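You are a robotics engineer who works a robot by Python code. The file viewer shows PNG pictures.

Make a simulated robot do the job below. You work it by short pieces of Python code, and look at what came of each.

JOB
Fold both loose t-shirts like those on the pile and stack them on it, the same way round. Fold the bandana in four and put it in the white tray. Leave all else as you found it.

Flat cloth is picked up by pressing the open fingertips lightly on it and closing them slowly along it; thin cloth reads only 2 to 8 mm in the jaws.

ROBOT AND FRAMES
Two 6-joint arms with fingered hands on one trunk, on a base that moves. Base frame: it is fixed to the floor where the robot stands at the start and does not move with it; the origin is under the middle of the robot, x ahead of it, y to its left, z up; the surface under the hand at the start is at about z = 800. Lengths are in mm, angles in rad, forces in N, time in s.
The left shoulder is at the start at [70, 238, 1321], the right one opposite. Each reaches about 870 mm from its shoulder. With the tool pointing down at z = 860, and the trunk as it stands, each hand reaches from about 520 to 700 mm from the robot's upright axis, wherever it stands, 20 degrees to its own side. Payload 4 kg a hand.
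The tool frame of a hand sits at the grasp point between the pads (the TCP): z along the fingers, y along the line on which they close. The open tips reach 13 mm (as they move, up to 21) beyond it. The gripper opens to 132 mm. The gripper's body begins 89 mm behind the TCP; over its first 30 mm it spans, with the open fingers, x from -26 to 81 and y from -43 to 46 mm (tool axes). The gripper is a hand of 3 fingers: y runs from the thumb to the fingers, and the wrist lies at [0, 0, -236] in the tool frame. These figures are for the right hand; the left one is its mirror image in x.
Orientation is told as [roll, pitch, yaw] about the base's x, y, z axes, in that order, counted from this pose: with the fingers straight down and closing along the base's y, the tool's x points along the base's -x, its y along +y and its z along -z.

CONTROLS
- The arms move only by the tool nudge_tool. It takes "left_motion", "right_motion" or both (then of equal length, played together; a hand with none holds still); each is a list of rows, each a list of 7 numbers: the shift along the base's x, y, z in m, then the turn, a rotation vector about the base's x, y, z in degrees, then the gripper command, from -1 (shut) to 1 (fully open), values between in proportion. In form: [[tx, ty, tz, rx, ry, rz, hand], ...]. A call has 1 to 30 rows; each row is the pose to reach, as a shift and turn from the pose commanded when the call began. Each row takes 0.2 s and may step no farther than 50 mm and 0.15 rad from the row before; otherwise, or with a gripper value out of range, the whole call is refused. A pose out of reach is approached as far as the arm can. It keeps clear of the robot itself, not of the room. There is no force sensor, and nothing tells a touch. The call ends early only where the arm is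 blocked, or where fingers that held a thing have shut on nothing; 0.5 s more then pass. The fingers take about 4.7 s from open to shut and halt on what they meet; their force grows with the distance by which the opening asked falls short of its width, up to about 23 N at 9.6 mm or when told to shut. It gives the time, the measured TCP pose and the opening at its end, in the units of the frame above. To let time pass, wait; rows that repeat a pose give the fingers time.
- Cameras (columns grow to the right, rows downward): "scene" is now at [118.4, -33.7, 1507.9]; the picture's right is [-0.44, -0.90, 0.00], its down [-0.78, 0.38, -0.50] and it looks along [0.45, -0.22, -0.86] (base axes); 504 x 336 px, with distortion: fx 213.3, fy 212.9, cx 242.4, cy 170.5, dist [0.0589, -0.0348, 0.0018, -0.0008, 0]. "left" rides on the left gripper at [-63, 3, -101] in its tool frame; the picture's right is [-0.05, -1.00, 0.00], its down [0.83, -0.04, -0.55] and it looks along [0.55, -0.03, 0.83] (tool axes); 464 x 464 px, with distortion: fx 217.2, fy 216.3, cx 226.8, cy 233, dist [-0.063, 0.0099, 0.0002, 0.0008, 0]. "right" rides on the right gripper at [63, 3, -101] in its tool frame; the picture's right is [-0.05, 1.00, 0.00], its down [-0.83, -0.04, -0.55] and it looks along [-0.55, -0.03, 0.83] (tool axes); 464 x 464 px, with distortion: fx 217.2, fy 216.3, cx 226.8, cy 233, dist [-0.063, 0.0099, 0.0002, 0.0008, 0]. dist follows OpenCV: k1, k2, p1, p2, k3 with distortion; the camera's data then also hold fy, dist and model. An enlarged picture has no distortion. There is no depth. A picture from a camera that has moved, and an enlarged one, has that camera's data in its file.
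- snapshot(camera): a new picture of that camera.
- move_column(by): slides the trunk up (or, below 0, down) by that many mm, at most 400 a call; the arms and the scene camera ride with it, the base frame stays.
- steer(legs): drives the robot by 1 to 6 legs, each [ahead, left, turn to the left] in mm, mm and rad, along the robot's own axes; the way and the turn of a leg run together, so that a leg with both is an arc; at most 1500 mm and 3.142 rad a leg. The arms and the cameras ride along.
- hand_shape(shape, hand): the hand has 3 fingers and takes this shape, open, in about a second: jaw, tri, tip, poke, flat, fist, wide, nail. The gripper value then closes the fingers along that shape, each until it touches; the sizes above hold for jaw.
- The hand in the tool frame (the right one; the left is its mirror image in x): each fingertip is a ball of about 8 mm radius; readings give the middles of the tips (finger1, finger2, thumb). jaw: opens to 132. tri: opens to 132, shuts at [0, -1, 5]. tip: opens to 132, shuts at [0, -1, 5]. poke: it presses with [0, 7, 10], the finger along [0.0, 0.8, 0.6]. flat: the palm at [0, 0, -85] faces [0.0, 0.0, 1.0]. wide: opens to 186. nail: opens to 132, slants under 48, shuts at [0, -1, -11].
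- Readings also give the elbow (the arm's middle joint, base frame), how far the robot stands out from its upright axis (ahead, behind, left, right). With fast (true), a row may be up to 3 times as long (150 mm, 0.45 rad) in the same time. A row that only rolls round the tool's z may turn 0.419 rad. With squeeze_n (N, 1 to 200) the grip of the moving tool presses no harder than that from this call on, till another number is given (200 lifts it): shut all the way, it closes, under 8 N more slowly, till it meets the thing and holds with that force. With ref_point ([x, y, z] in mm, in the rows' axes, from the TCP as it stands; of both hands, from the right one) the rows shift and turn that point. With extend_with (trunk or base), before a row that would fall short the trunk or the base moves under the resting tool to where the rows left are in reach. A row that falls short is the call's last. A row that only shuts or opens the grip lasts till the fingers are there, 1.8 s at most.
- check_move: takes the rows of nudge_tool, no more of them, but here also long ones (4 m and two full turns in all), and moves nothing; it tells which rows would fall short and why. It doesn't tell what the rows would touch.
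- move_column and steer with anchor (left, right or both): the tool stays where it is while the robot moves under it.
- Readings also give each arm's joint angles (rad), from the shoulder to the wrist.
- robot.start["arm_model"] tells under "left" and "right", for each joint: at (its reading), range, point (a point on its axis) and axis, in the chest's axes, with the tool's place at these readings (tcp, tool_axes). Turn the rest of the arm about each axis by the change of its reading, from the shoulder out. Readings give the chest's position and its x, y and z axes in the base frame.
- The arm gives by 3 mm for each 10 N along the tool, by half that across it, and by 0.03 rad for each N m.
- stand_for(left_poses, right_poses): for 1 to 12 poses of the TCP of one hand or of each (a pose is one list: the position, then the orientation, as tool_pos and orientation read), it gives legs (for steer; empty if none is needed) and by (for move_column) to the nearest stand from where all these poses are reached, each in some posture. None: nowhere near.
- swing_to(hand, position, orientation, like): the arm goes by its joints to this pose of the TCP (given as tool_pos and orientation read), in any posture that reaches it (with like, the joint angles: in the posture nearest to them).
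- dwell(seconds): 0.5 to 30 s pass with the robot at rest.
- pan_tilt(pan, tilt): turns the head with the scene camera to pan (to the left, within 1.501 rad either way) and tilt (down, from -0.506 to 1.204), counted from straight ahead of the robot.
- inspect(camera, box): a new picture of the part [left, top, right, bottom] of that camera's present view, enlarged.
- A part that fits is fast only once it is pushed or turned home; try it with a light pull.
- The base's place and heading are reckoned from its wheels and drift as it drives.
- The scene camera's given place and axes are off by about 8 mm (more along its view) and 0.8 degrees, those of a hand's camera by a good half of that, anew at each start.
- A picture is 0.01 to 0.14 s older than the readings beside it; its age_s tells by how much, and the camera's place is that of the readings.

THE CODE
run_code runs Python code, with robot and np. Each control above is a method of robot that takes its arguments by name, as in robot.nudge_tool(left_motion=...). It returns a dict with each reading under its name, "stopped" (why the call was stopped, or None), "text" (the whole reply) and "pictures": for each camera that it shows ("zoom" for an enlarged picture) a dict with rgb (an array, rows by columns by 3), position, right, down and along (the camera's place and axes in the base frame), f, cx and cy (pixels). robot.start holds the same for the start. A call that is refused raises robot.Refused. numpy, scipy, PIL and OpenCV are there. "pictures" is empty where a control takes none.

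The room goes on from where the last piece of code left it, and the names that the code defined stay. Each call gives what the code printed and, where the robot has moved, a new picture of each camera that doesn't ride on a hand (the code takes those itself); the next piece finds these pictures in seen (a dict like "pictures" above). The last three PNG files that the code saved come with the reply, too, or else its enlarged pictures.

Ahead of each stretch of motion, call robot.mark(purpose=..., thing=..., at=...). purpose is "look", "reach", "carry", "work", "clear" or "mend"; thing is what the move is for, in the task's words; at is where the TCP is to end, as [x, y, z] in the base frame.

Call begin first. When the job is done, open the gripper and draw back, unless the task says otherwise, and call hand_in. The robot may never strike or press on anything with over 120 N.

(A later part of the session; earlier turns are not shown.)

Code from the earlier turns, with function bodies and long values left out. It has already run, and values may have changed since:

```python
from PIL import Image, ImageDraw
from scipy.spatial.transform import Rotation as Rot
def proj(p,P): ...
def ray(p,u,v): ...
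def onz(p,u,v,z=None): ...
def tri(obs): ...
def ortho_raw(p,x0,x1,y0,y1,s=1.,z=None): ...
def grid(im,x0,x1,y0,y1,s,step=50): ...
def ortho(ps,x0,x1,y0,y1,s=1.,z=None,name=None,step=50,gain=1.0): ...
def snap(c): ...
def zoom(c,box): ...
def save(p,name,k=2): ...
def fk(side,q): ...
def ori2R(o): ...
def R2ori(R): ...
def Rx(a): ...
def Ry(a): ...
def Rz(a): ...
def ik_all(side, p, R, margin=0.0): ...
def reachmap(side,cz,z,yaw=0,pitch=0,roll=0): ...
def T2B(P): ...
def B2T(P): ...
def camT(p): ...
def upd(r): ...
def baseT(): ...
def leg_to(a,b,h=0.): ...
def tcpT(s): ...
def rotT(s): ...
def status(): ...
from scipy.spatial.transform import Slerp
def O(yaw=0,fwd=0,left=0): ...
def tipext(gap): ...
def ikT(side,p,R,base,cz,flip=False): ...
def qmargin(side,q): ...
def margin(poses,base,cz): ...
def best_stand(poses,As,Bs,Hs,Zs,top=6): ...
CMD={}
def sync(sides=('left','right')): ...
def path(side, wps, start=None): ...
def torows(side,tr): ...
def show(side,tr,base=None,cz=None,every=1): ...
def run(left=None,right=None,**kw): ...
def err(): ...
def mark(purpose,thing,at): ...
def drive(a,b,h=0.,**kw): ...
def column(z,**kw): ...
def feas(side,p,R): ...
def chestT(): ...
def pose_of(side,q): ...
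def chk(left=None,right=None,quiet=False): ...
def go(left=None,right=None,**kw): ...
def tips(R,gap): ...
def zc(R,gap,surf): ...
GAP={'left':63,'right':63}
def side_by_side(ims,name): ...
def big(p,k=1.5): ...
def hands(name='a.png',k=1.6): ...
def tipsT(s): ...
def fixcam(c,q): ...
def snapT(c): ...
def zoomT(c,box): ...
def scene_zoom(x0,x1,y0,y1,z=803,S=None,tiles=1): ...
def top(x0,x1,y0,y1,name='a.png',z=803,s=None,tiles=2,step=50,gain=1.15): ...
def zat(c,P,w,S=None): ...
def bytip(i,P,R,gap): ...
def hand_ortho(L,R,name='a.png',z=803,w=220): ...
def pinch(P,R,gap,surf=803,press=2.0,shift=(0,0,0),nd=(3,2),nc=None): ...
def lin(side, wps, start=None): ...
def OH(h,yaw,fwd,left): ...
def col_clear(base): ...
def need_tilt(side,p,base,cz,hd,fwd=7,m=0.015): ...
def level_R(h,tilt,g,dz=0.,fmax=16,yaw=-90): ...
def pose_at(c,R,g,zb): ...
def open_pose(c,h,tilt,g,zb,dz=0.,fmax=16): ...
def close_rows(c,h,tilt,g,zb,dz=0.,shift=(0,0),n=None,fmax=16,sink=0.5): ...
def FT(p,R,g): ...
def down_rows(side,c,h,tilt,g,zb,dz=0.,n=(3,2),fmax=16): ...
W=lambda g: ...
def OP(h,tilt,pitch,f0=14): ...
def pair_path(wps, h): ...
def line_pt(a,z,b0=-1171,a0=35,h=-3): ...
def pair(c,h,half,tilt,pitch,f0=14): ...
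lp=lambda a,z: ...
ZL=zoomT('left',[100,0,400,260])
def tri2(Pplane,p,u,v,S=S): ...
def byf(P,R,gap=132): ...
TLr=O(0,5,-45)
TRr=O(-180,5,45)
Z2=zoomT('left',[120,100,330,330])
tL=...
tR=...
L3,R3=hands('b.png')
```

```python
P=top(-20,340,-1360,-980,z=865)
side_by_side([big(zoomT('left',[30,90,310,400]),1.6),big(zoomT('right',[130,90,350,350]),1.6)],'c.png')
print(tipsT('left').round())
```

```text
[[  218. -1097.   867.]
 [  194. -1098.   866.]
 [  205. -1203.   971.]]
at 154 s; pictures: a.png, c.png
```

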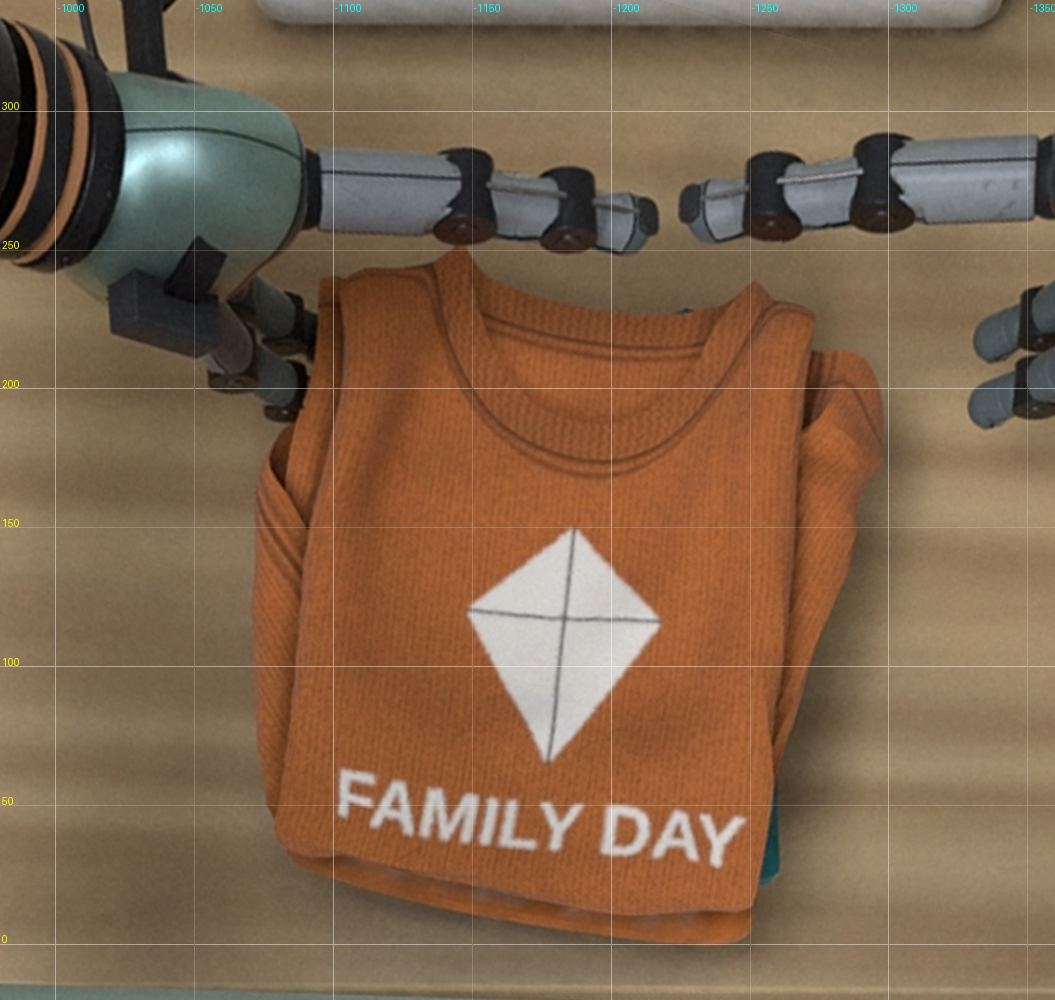

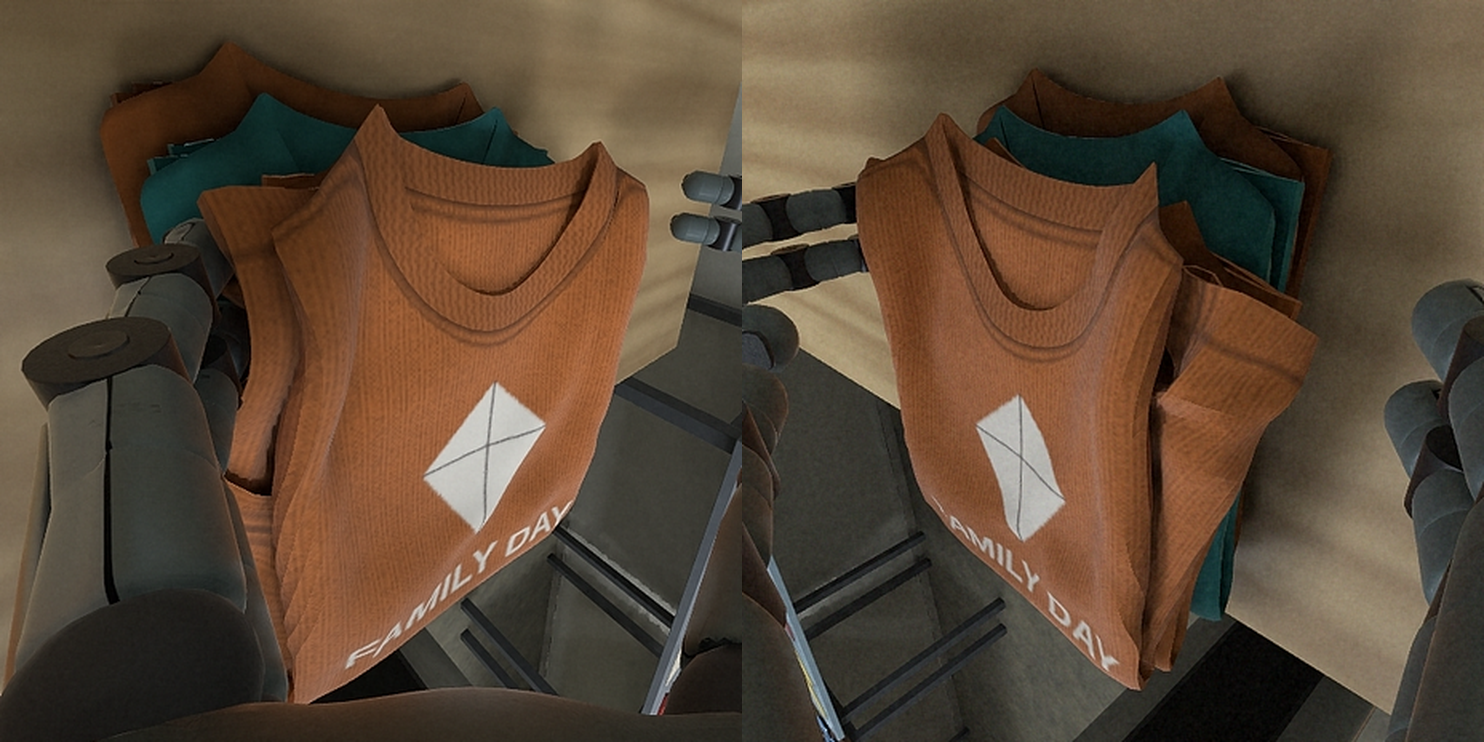

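```python
mark('mend','orange t-shirt and top of the pile',(190,-1230,900))
tL=path('left',[(10,None,None,132),(5,byf((207,-1082,866),TLr),TLr,132)])
tR=path('right',[(10,byf((190,-1312,872),TRr,66),TRr,66),(8,byf((192,-1254,872),TRr,66),TRr,66)])
show('left',tL,every=0);show('right',tR,every=0)
go(tL,tR);err()
L3,R3=hands('b.png');P=top(-20,340,-1360,-980,z=865)
```

```text
left min margin 0.094 at 0 of 15
right min margin 0.118 at 17 of 18
  left meas-cmd [-2.2  1.   1.1] tips [[-11.9, 73.8, 5.1], [11.8, 73.6, 4.6], [0.1, -74.6, 4.5]] gap 131.4
  right meas-cmd [-1.6 -0.2  1. ] tips [[11.7, 39.8, 4.6], [-11.8, 41.4, 5.0], [-0.4, -42.9, 3.8]] gap 65.5
at 159 s; pictures: scene, b.png, a.png
```

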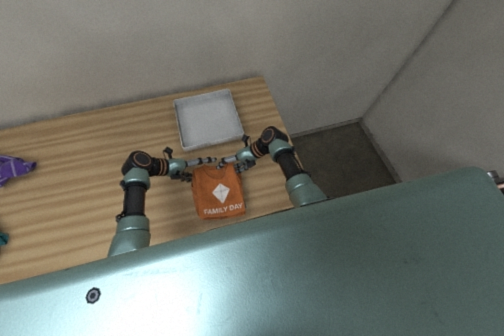

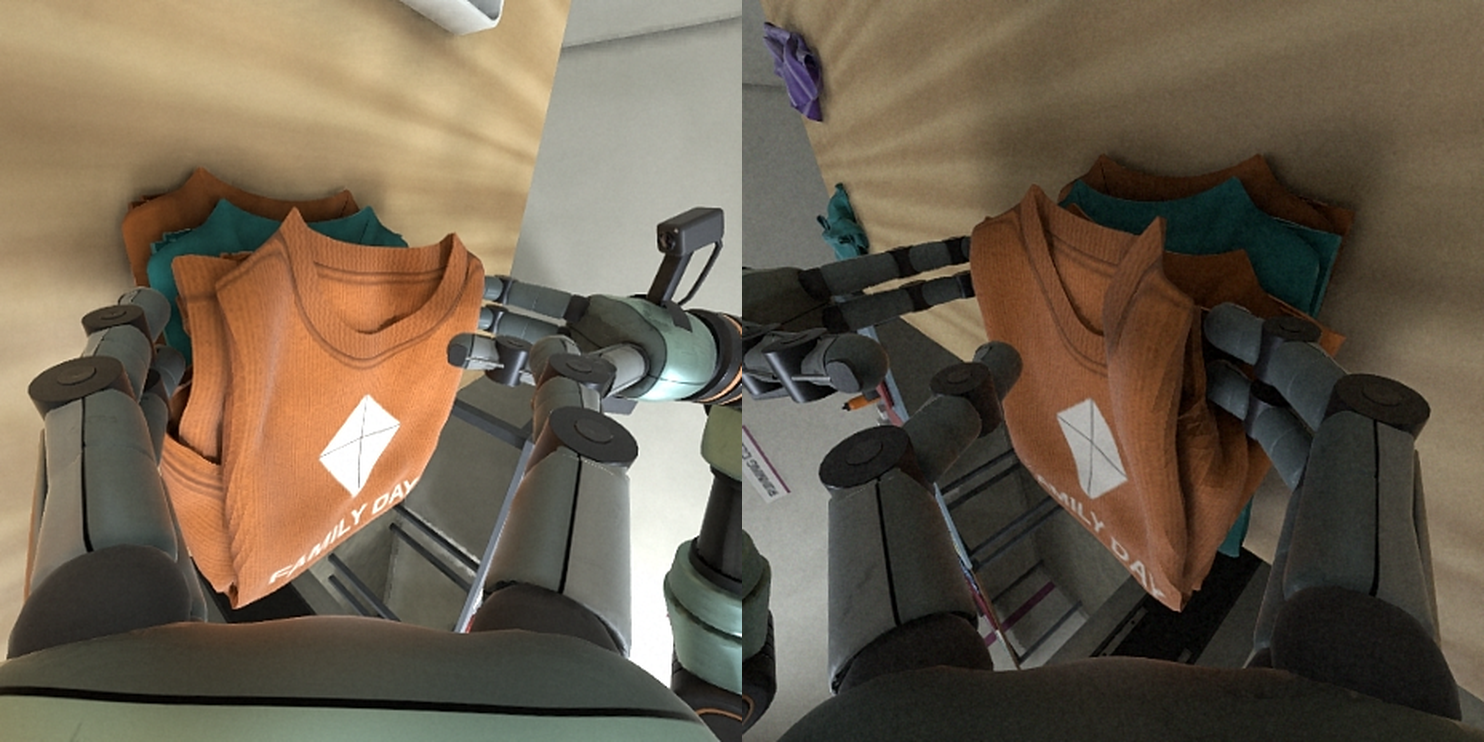

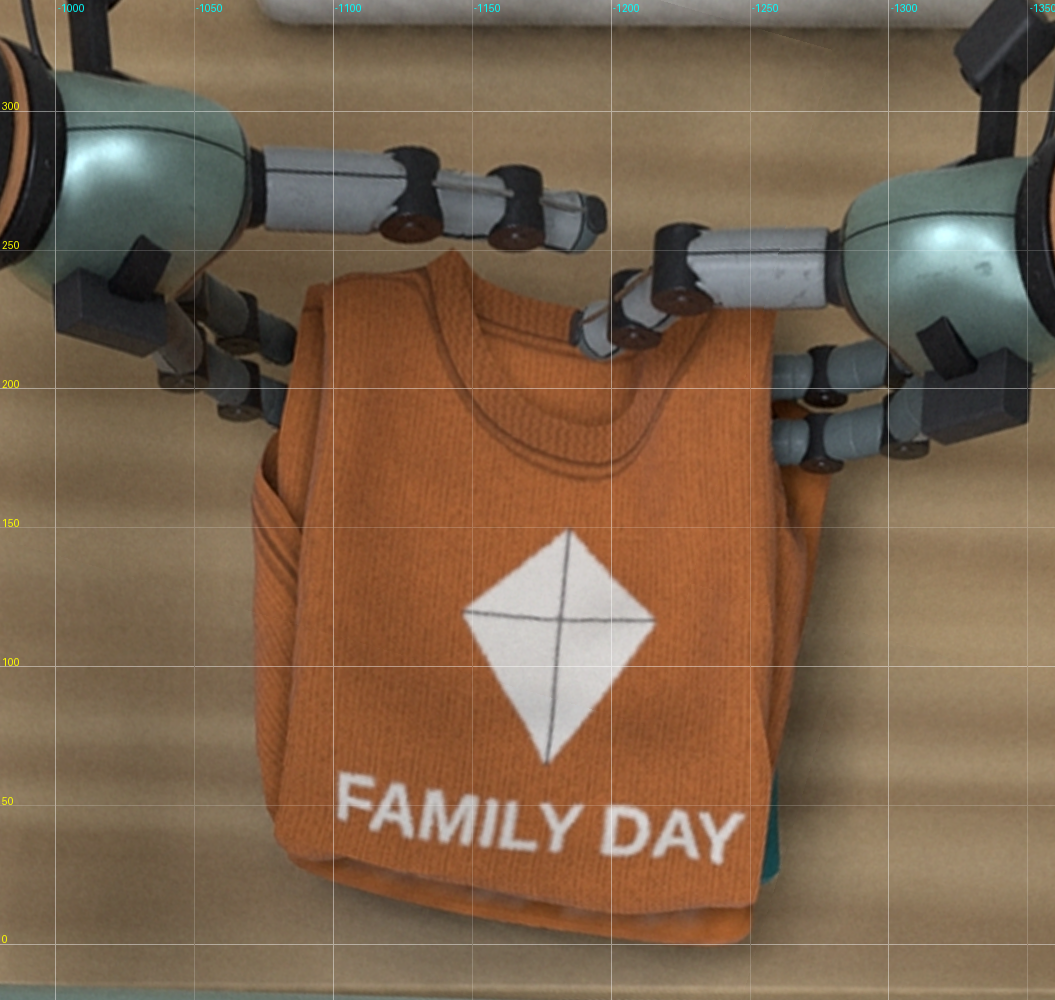

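```python
mark('clear','orange t-shirt on the pile',(190,-1290,900))
tL=path('left',[(5,byf((207,-1040,862),TLr),TLr,132)])
tR=path('right',[(5,byf((180,-1312,866),TRr,66),TRr,66)])
go(tL,tR);err()
L3,R3=hands('b.png');P=top(-20,340,-1360,-980,z=850)
side_by_side([ortho(L3,-20,320,-1340,-1020,2.2,z=850,step=50),ortho(R3,-20,320,-1340,-1020,2.2,z=850,step=50,gain=1.4)],'c.png')
```

```text
left meas-cmd [-2.8  0.3  1. ] tips [[-11.9, 73.8, 5.1], [11.8, 73.6, 4.6], [0.1, -74.6, 4.5]] gap 131.4
  right meas-cmd [-1.3 -0.3  0.9] tips [[11.7, 39.8, 4.6], [-11.8, 41.4, 5.0], [-0.4, -42.9, 3.8]] gap 65.9
at 160 s; pictures: scene, b.png, a.png, c.png
```

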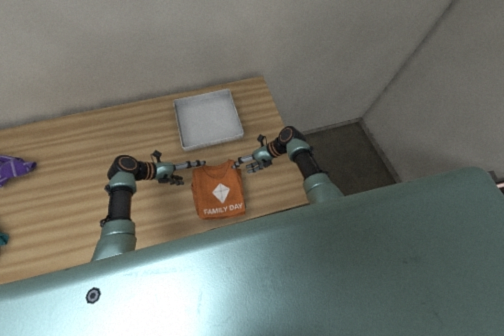

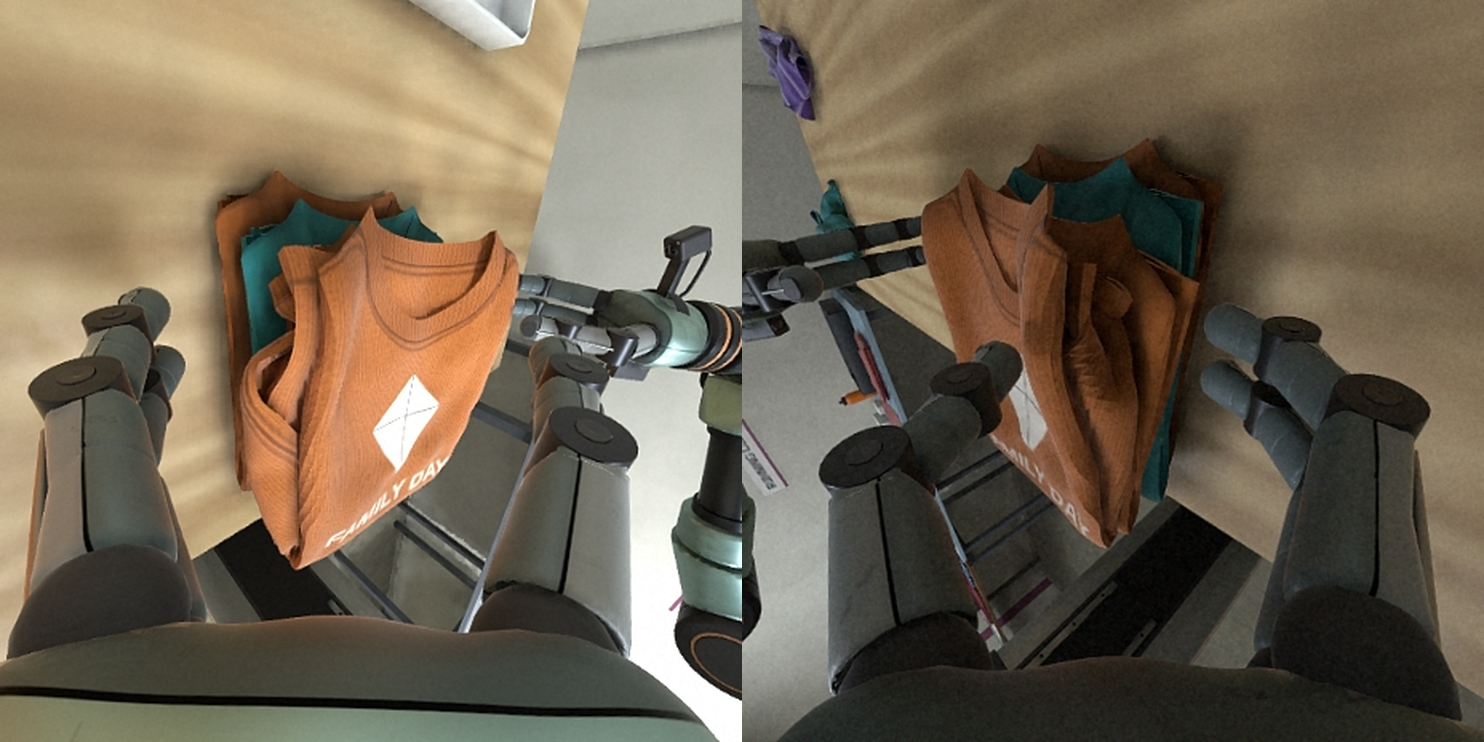

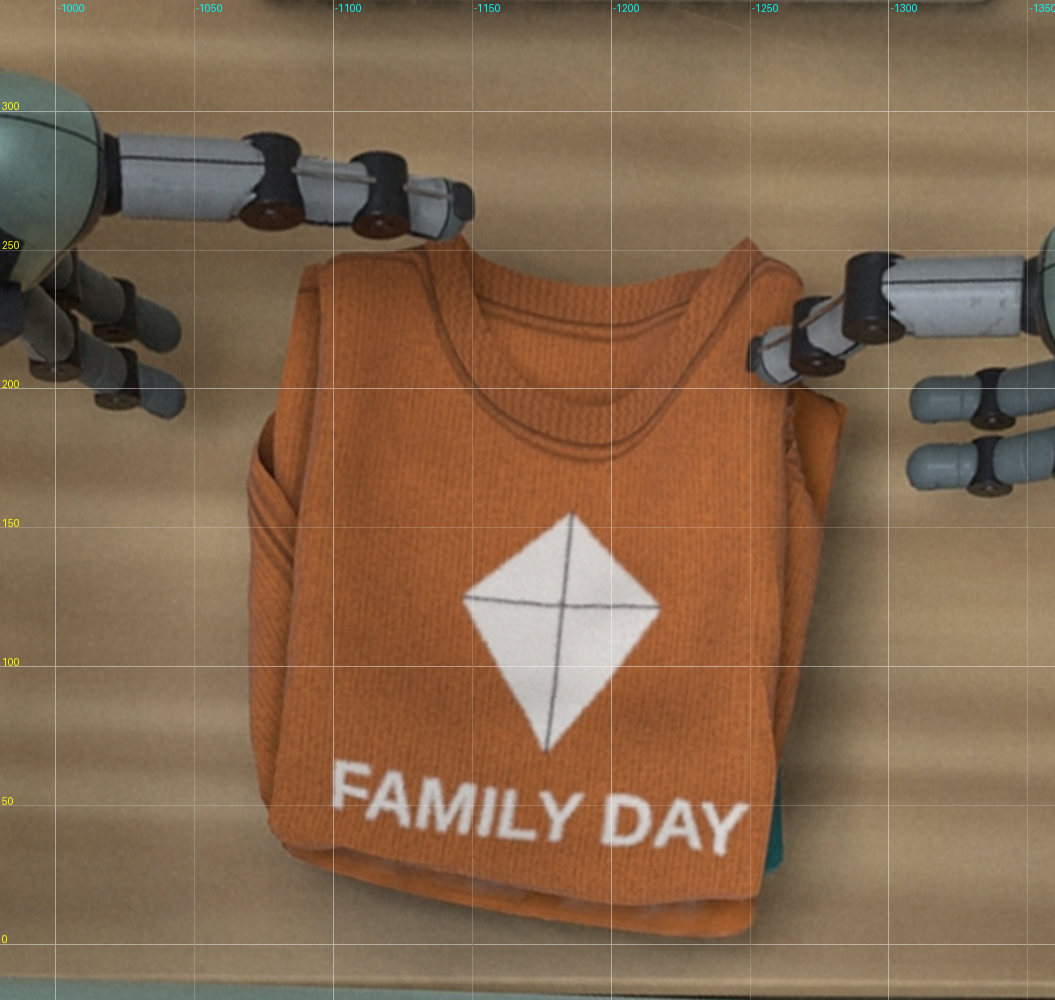

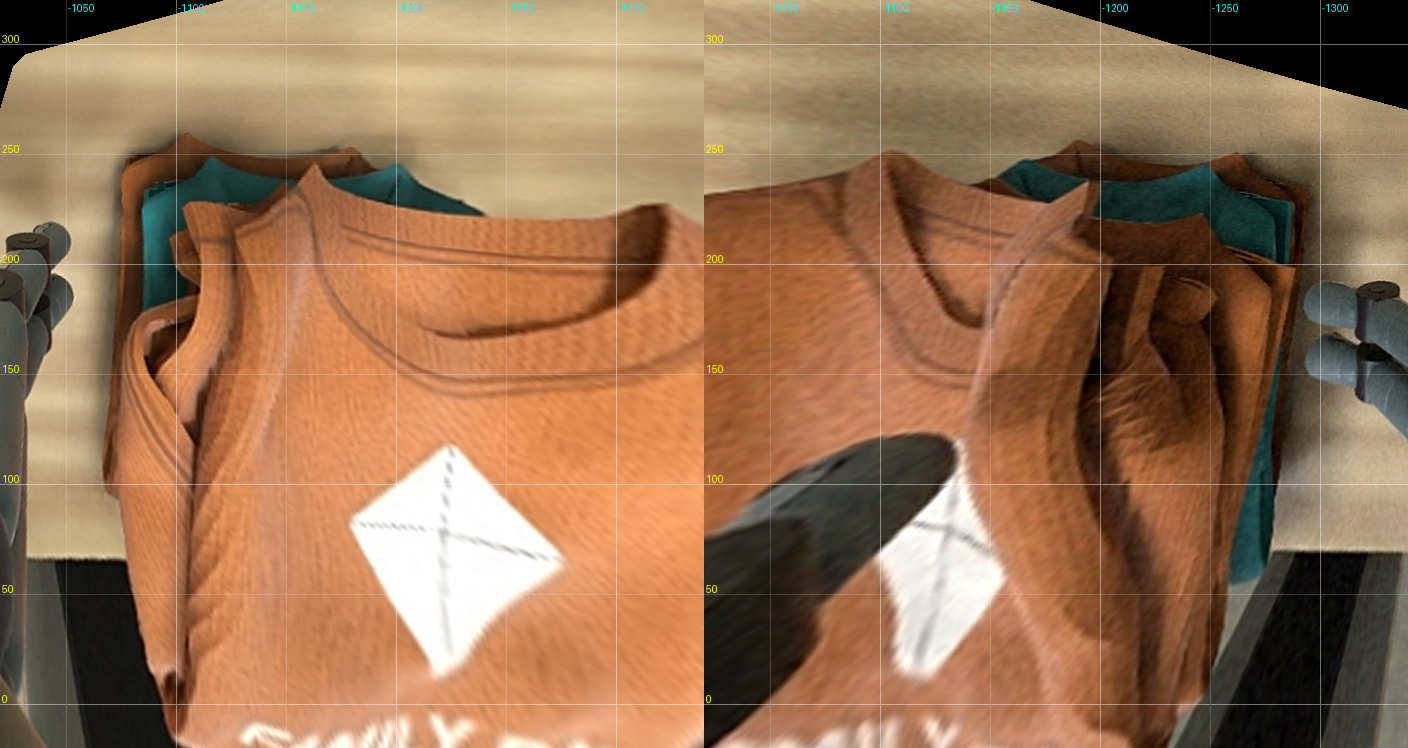

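```python
mark('mend','top shirt of the pile',(-20,-1192,855))
RP=O(-90,42,0)
tR=path('right',[(4,(170,-1340,945),O(-160,10,36),50),(10,(100,-1405,950),RP,8)])
tL=path('left',[(4,(200,-1030,960),O(-20,8,-36),110),(10,(200,-940,1000),O(-90,8,0),60)])
show('left',tL,every=0);show('right',tR,every=0)
go(tL,tR);drive(-400,-955,0);status()
L3,R3=hands('b.png');P=top(-40,320,-1360,-980,z=848)
```

```text
left min margin 0.184 at 13 of 14
right min margin 0.131 at 13 of 14
Traceback (most recent call last):
  File "code67", line 7, in <module>
    go(tL,tR);drive(-400,-955,0);status()
    ~~^^^^^^^
  File "code15", line 20, in go
    assert np.linalg.norm(p-pp)<=50*lim and Rot.from_matrix(R@Rp.T).magnitude()<=0.15*lim,('step',s,p,np.linalg.norm(p-pp),Rot.from_matrix(R@Rp.T).magnitude())
           ^^^^^^^^^^^^^^^^^^^^^^^^^^^^^^^^^^^^^^^^^^^^^^^^^^^^^^^^^^^^^^^^^^^^^^^^^^^^^^
AssertionError: ('step', 'right', array([  166.26818172, -1349.12939122,   946.03373173]), np.float64(9.916695668080287), 0.1669989983296923)
at 160 s; pictures: none, as the robot has not moved
```

```python
def fit(trs,lim=1):
    n=max(len(t) for t in trs.values())
    trs={s:[(CMD[s][0],CMD[s][1],GAP[s])]+t+[t[-1]]*(n-len(t)) for s,t in trs.items()}
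    cost=np.zeros(n)
    for t in trs.values():
        for i in range(n):
            cost[i]=max(cost[i],np.linalg.norm(t[i+1][0]-t[i][0])/(48*lim),Rot.from_matrix(t[i+1][1]@t[i][1].T).magnitude()/(0.145*lim))
    if cost.max()<=1: return {s:t[1:] for s,t in trs.items()}
    cum=np.r_[0,np.cumsum(np.maximum(cost,1))];m=int(np.ceil(cum[-1]))
    u=np.interp(np.linspace(0,cum[-1],m+1)[1:],cum,np.arange(n+1));out={}
    for s,t in trs.items():
        P=np.array([x[0] for x in t]);Rr=Slerp(np.arange(n+1),Rot.from_matrix(np.array([x[1] for x in t])))(np.clip(u,0,n)).as_matrix()
        out[s]=[(np.array([np.interp(x,np.arange(n+1),P[:,k]) for k in range(3)]),Rr[j],float(np.interp(x,np.arange(n+1),[y[2] for y in t]))) for j,x in enumerate(u)]
    return out
def go(left=None,right=None,**kw):
    trs=fit({s:t for s,t in(('left',left),('right',right)) if t},3 if kw.get('fast') else 1)
    assert chk(trs.get('left'),trs.get('right'),True),'not in reach'
    ok=run(trs.get('left'),trs.get('right'),**kw);assert ok,'stopped';return ok
go(tL,tR);drive(-400,-955,0);status()
L3,R3=hands('b.png');P=top(-40,320,-1360,-980,z=848)
```

```text
t 166.3 stopped None base [-3.98875e+02 -9.57664e+02 -2.00000e-03] chest z 1490.2
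  left [  71.4 -710.3 1001.1] [  7.9   0.  -88.3] gap 59.4 q [0.08, 0.02, 0.0, 1.78, 0.01, -1.72, 0.03]
  right [  -12.9 -1179.    951.7] [ 42.   -0.2 -88.3] gap 7.6 q [-0.58, -0.04, 0.0, 2.0, 0.01, -0.68, -0.07]
at 166 s; pictures: scene, b.png, a.png
```

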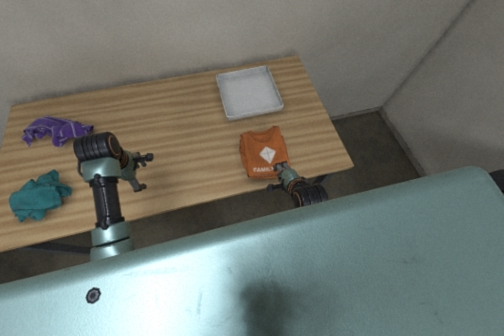

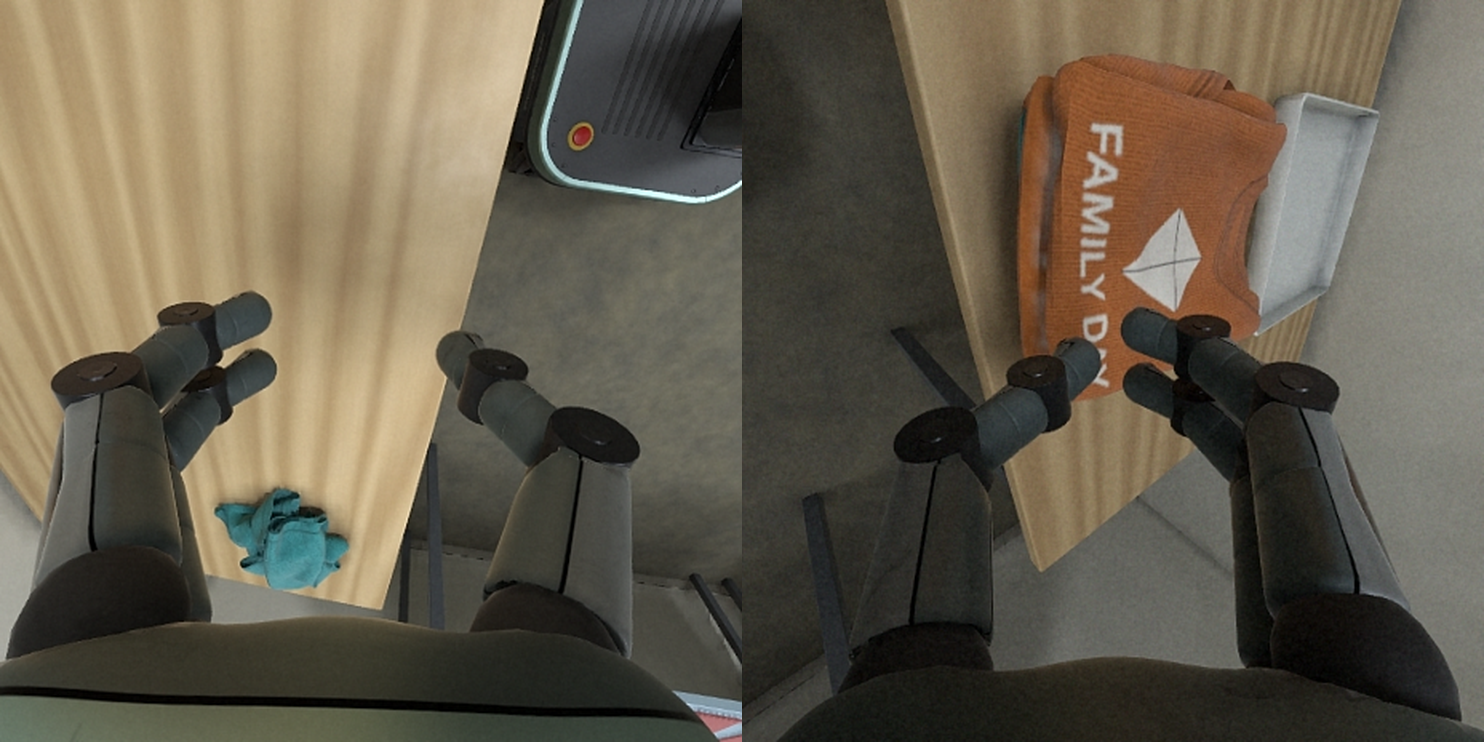

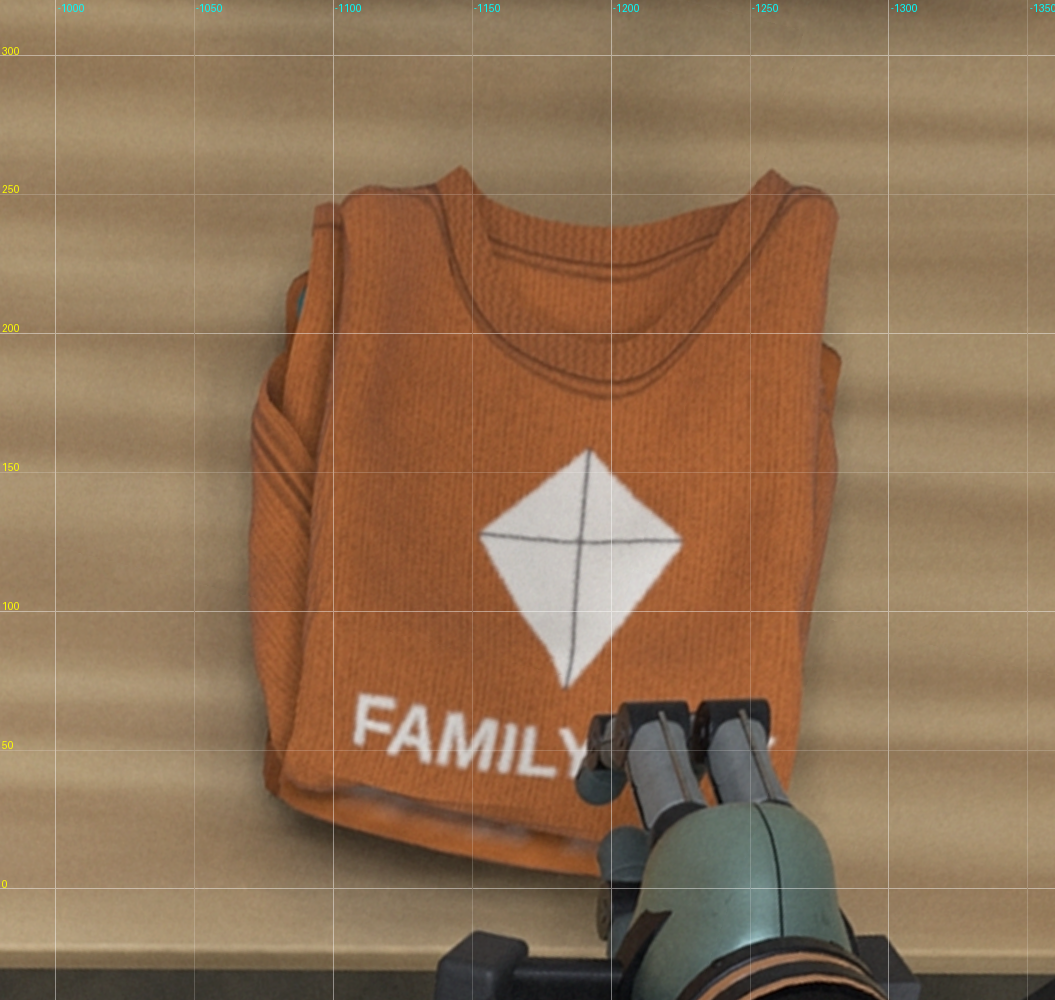

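```python
RP=OH(-2,-90,42,0)
tR=path('right',[(5,byf((-18,-1196,856),RP,8),RP,8),(2,byf((-8,-1196,848),RP,8),RP,8),(6,byf((25,-1197,848),RP,8),RP,8)])
tR+=path('right',[(2,byf((0,-1196,852),RP,8),RP,8),(4,byf((-20,-1196,945),RP,8),RP,8)],tR[-1])
show('right',tR,every=0);go(right=tR)
L3,R3=hands('b.png');P=top(-40,320,-1360,-980,z=848)
```

```text
right min margin 0.131 at 0 of 19
at 171 s; pictures: scene, b.png, a.png
```

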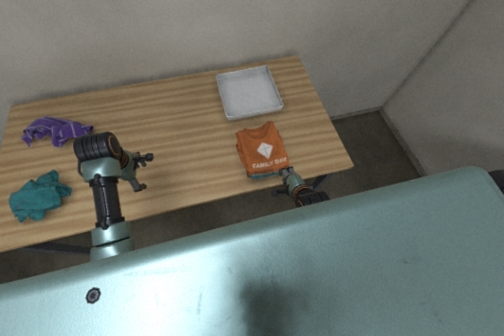

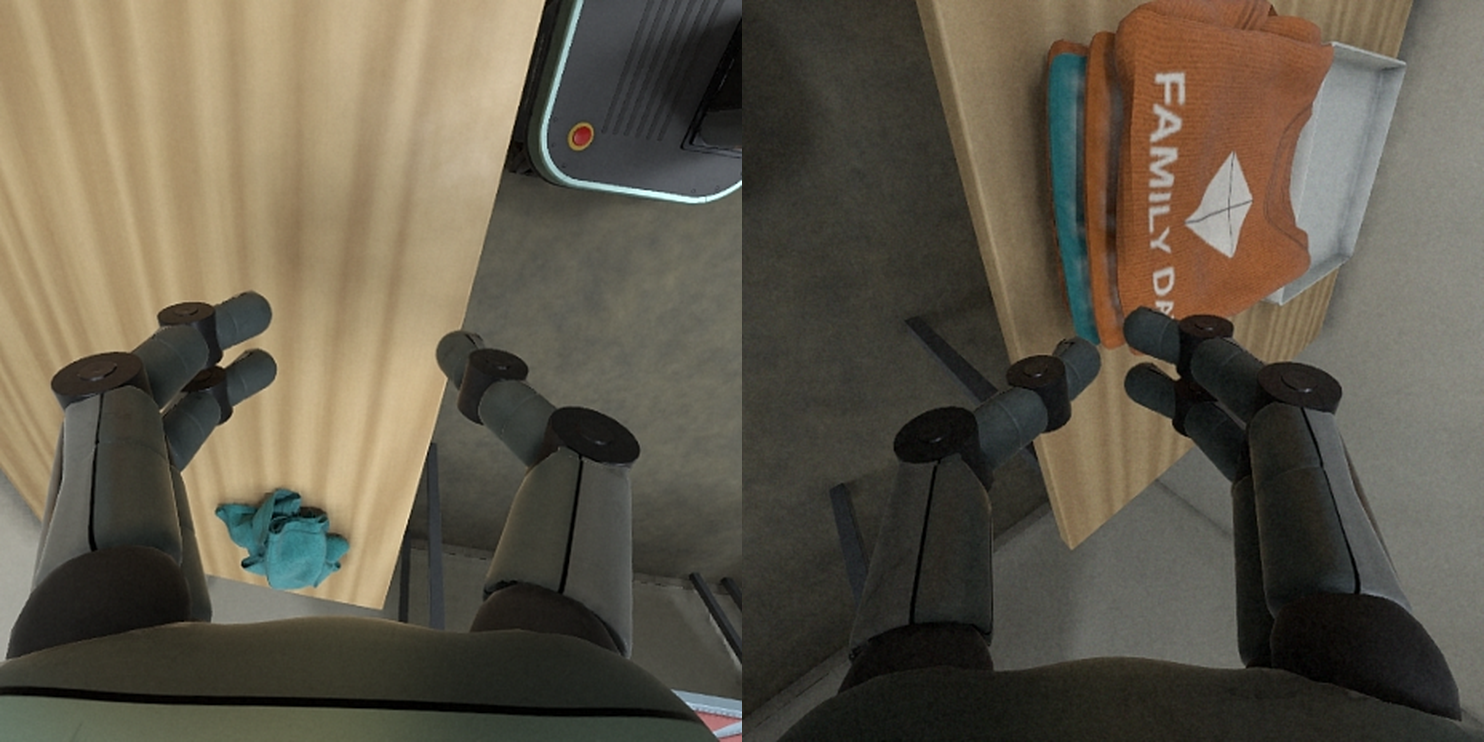

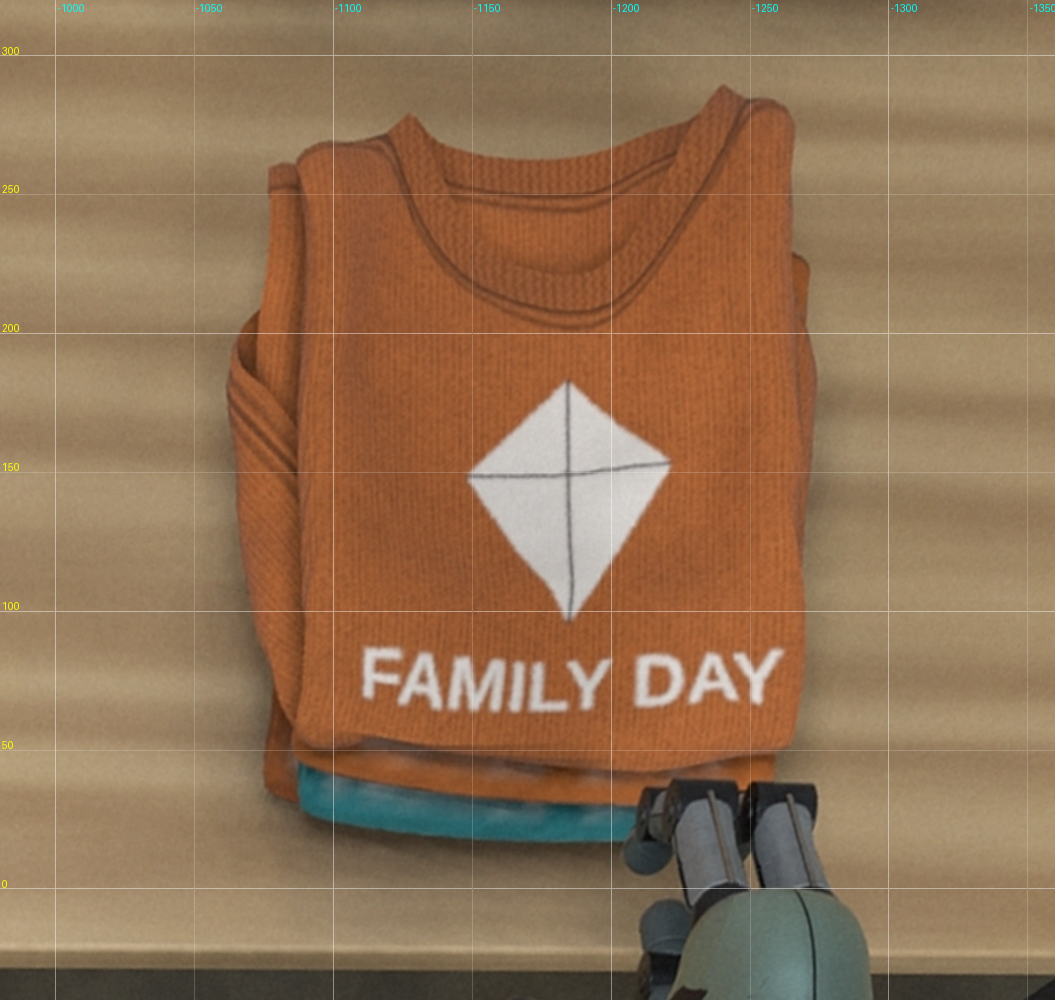

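```python
mark('reach','teal t-shirt',(200,-200,1000))
drive(-300,-380,0);r=upd(robot.pan_tilt(pan=0.1,tilt=1.1));status()
L3,R3=hands('b.png')
S=snapT('scene');T1=zat('scene',(200,-215,825),420,S);save(T1,'a.png',2.7)
```

```text
t 175.7 stopped None base [-2.96993e+02 -3.69329e+02 -3.00000e-03] chest z 1490.2
  left [ 175.1 -128.2 1001.1] [  7.9   0.1 -88.4] gap 59.4 q [0.08, 0.02, 0.0, 1.78, 0.01, -1.73, 0.03]
  right [  70.  -613.1  940. ] [ 41.9  -0.1 -92. ] gap 8.3 q [-0.63, -0.01, 0.0, 1.98, -0.04, -0.62, 0.05]
at 176 s; pictures: scene, b.png, a.png
```

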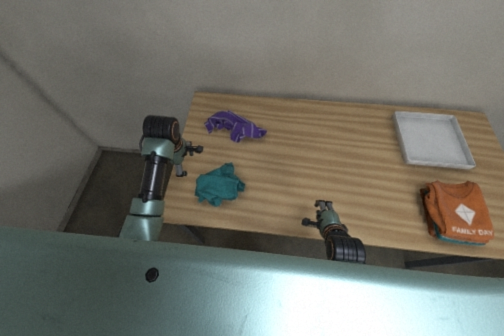

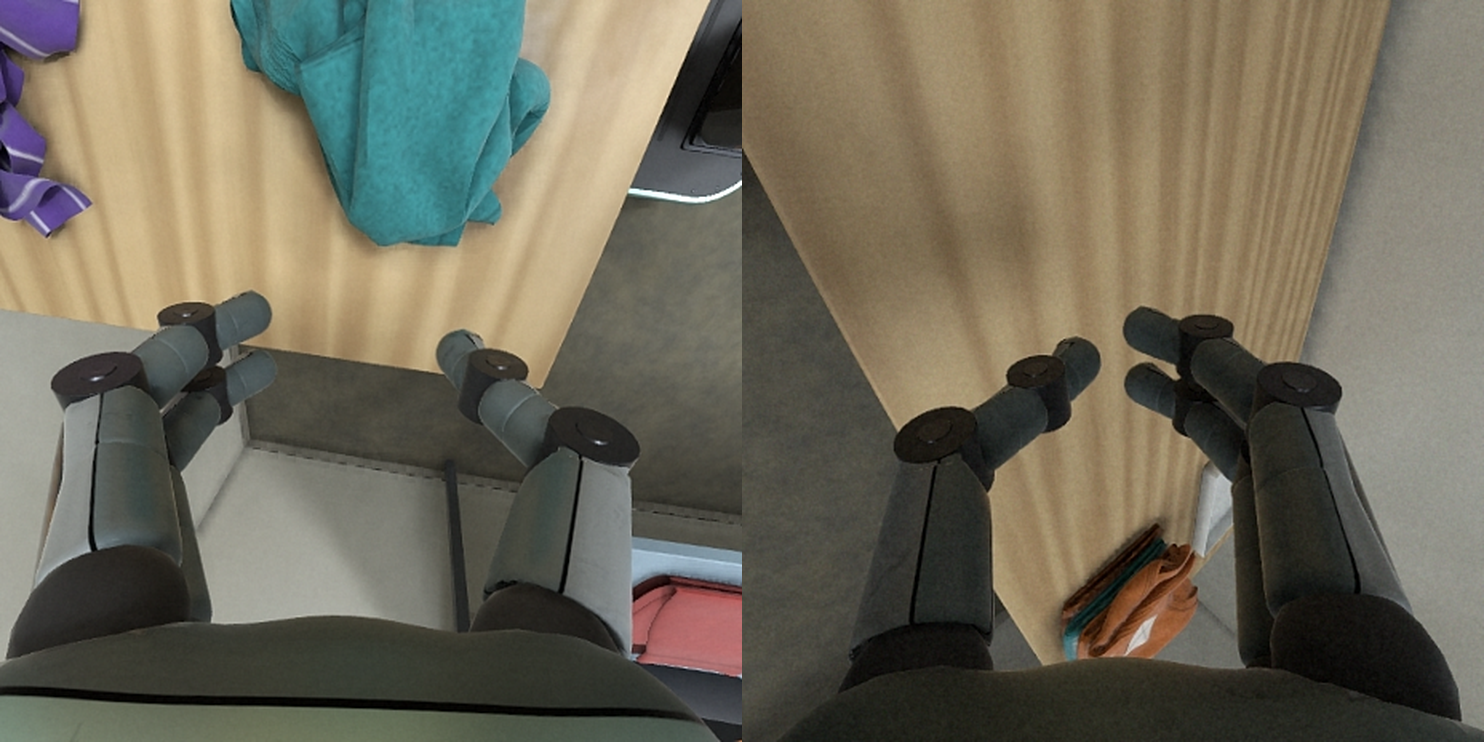

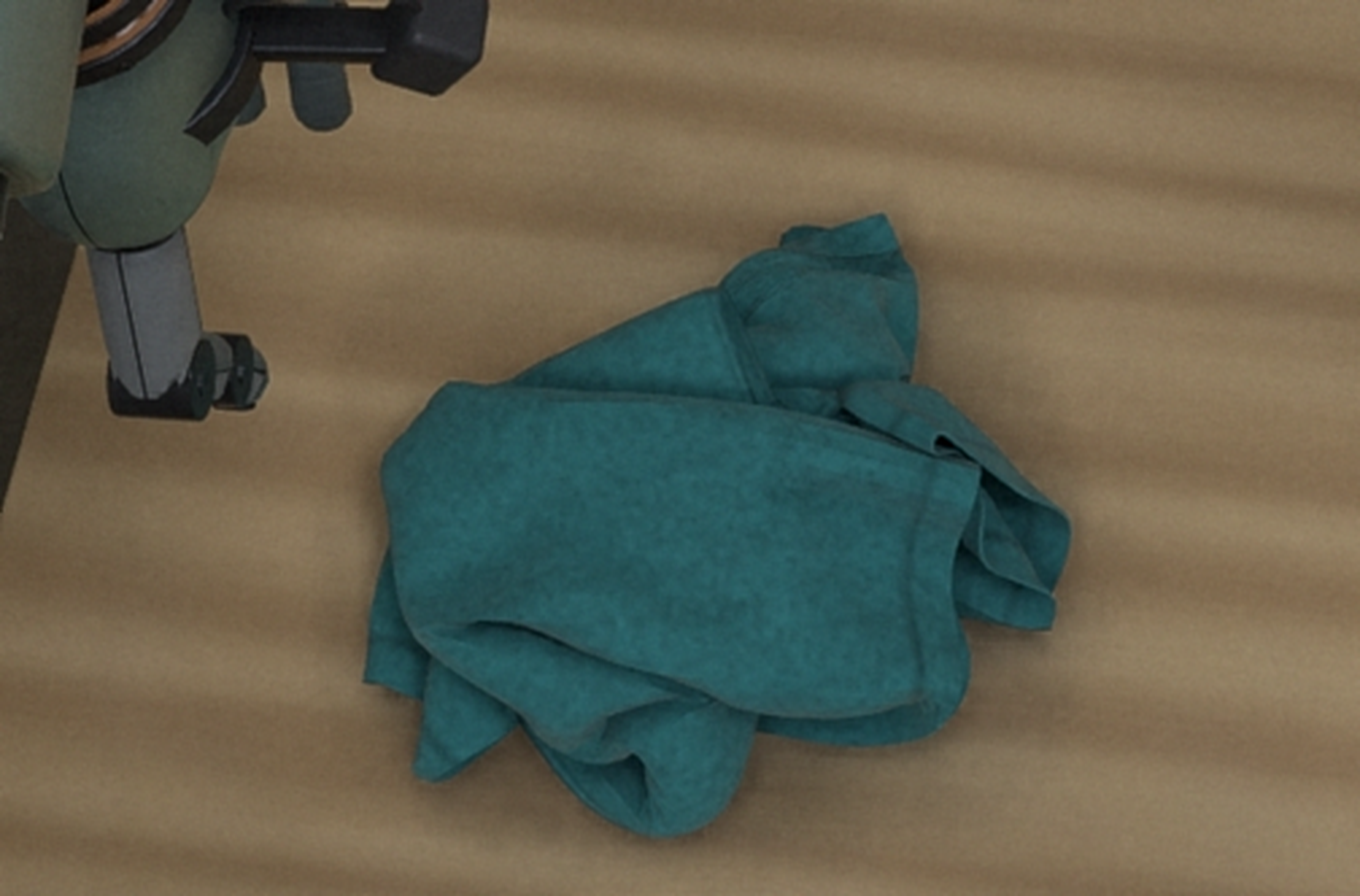

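```python
def enh(p,k=2.6,g=0.62):
    a=p['rgb'].astype(float);y=a[...,1]*.6+a[...,2]*.4
    lo,hi=np.percentile(y,1),np.percentile(y,99.5);y=np.clip((y-lo)/(hi-lo),0,1)**g
    out=np.clip(a*(255*y/np.maximum(a.max(-1),1))[...,None],0,255).astype(np.uint8)
    I=Image.fromarray(out);return I.resize((int(I.size[0]*k),int(I.size[1]*k)),Image.LANCZOS)
T2=zat('scene',(215,-270,830),240,S);enh(T2).save('a.png')
T3=zat('scene',(150,-160,820),240,S);enh(T3).save('b.png')
TL=zoomT('left',[130,0,360,170]);enh(TL,2.2).save('c.png')
```

```text
at 176 s; pictures: a.png, b.png, c.png
```

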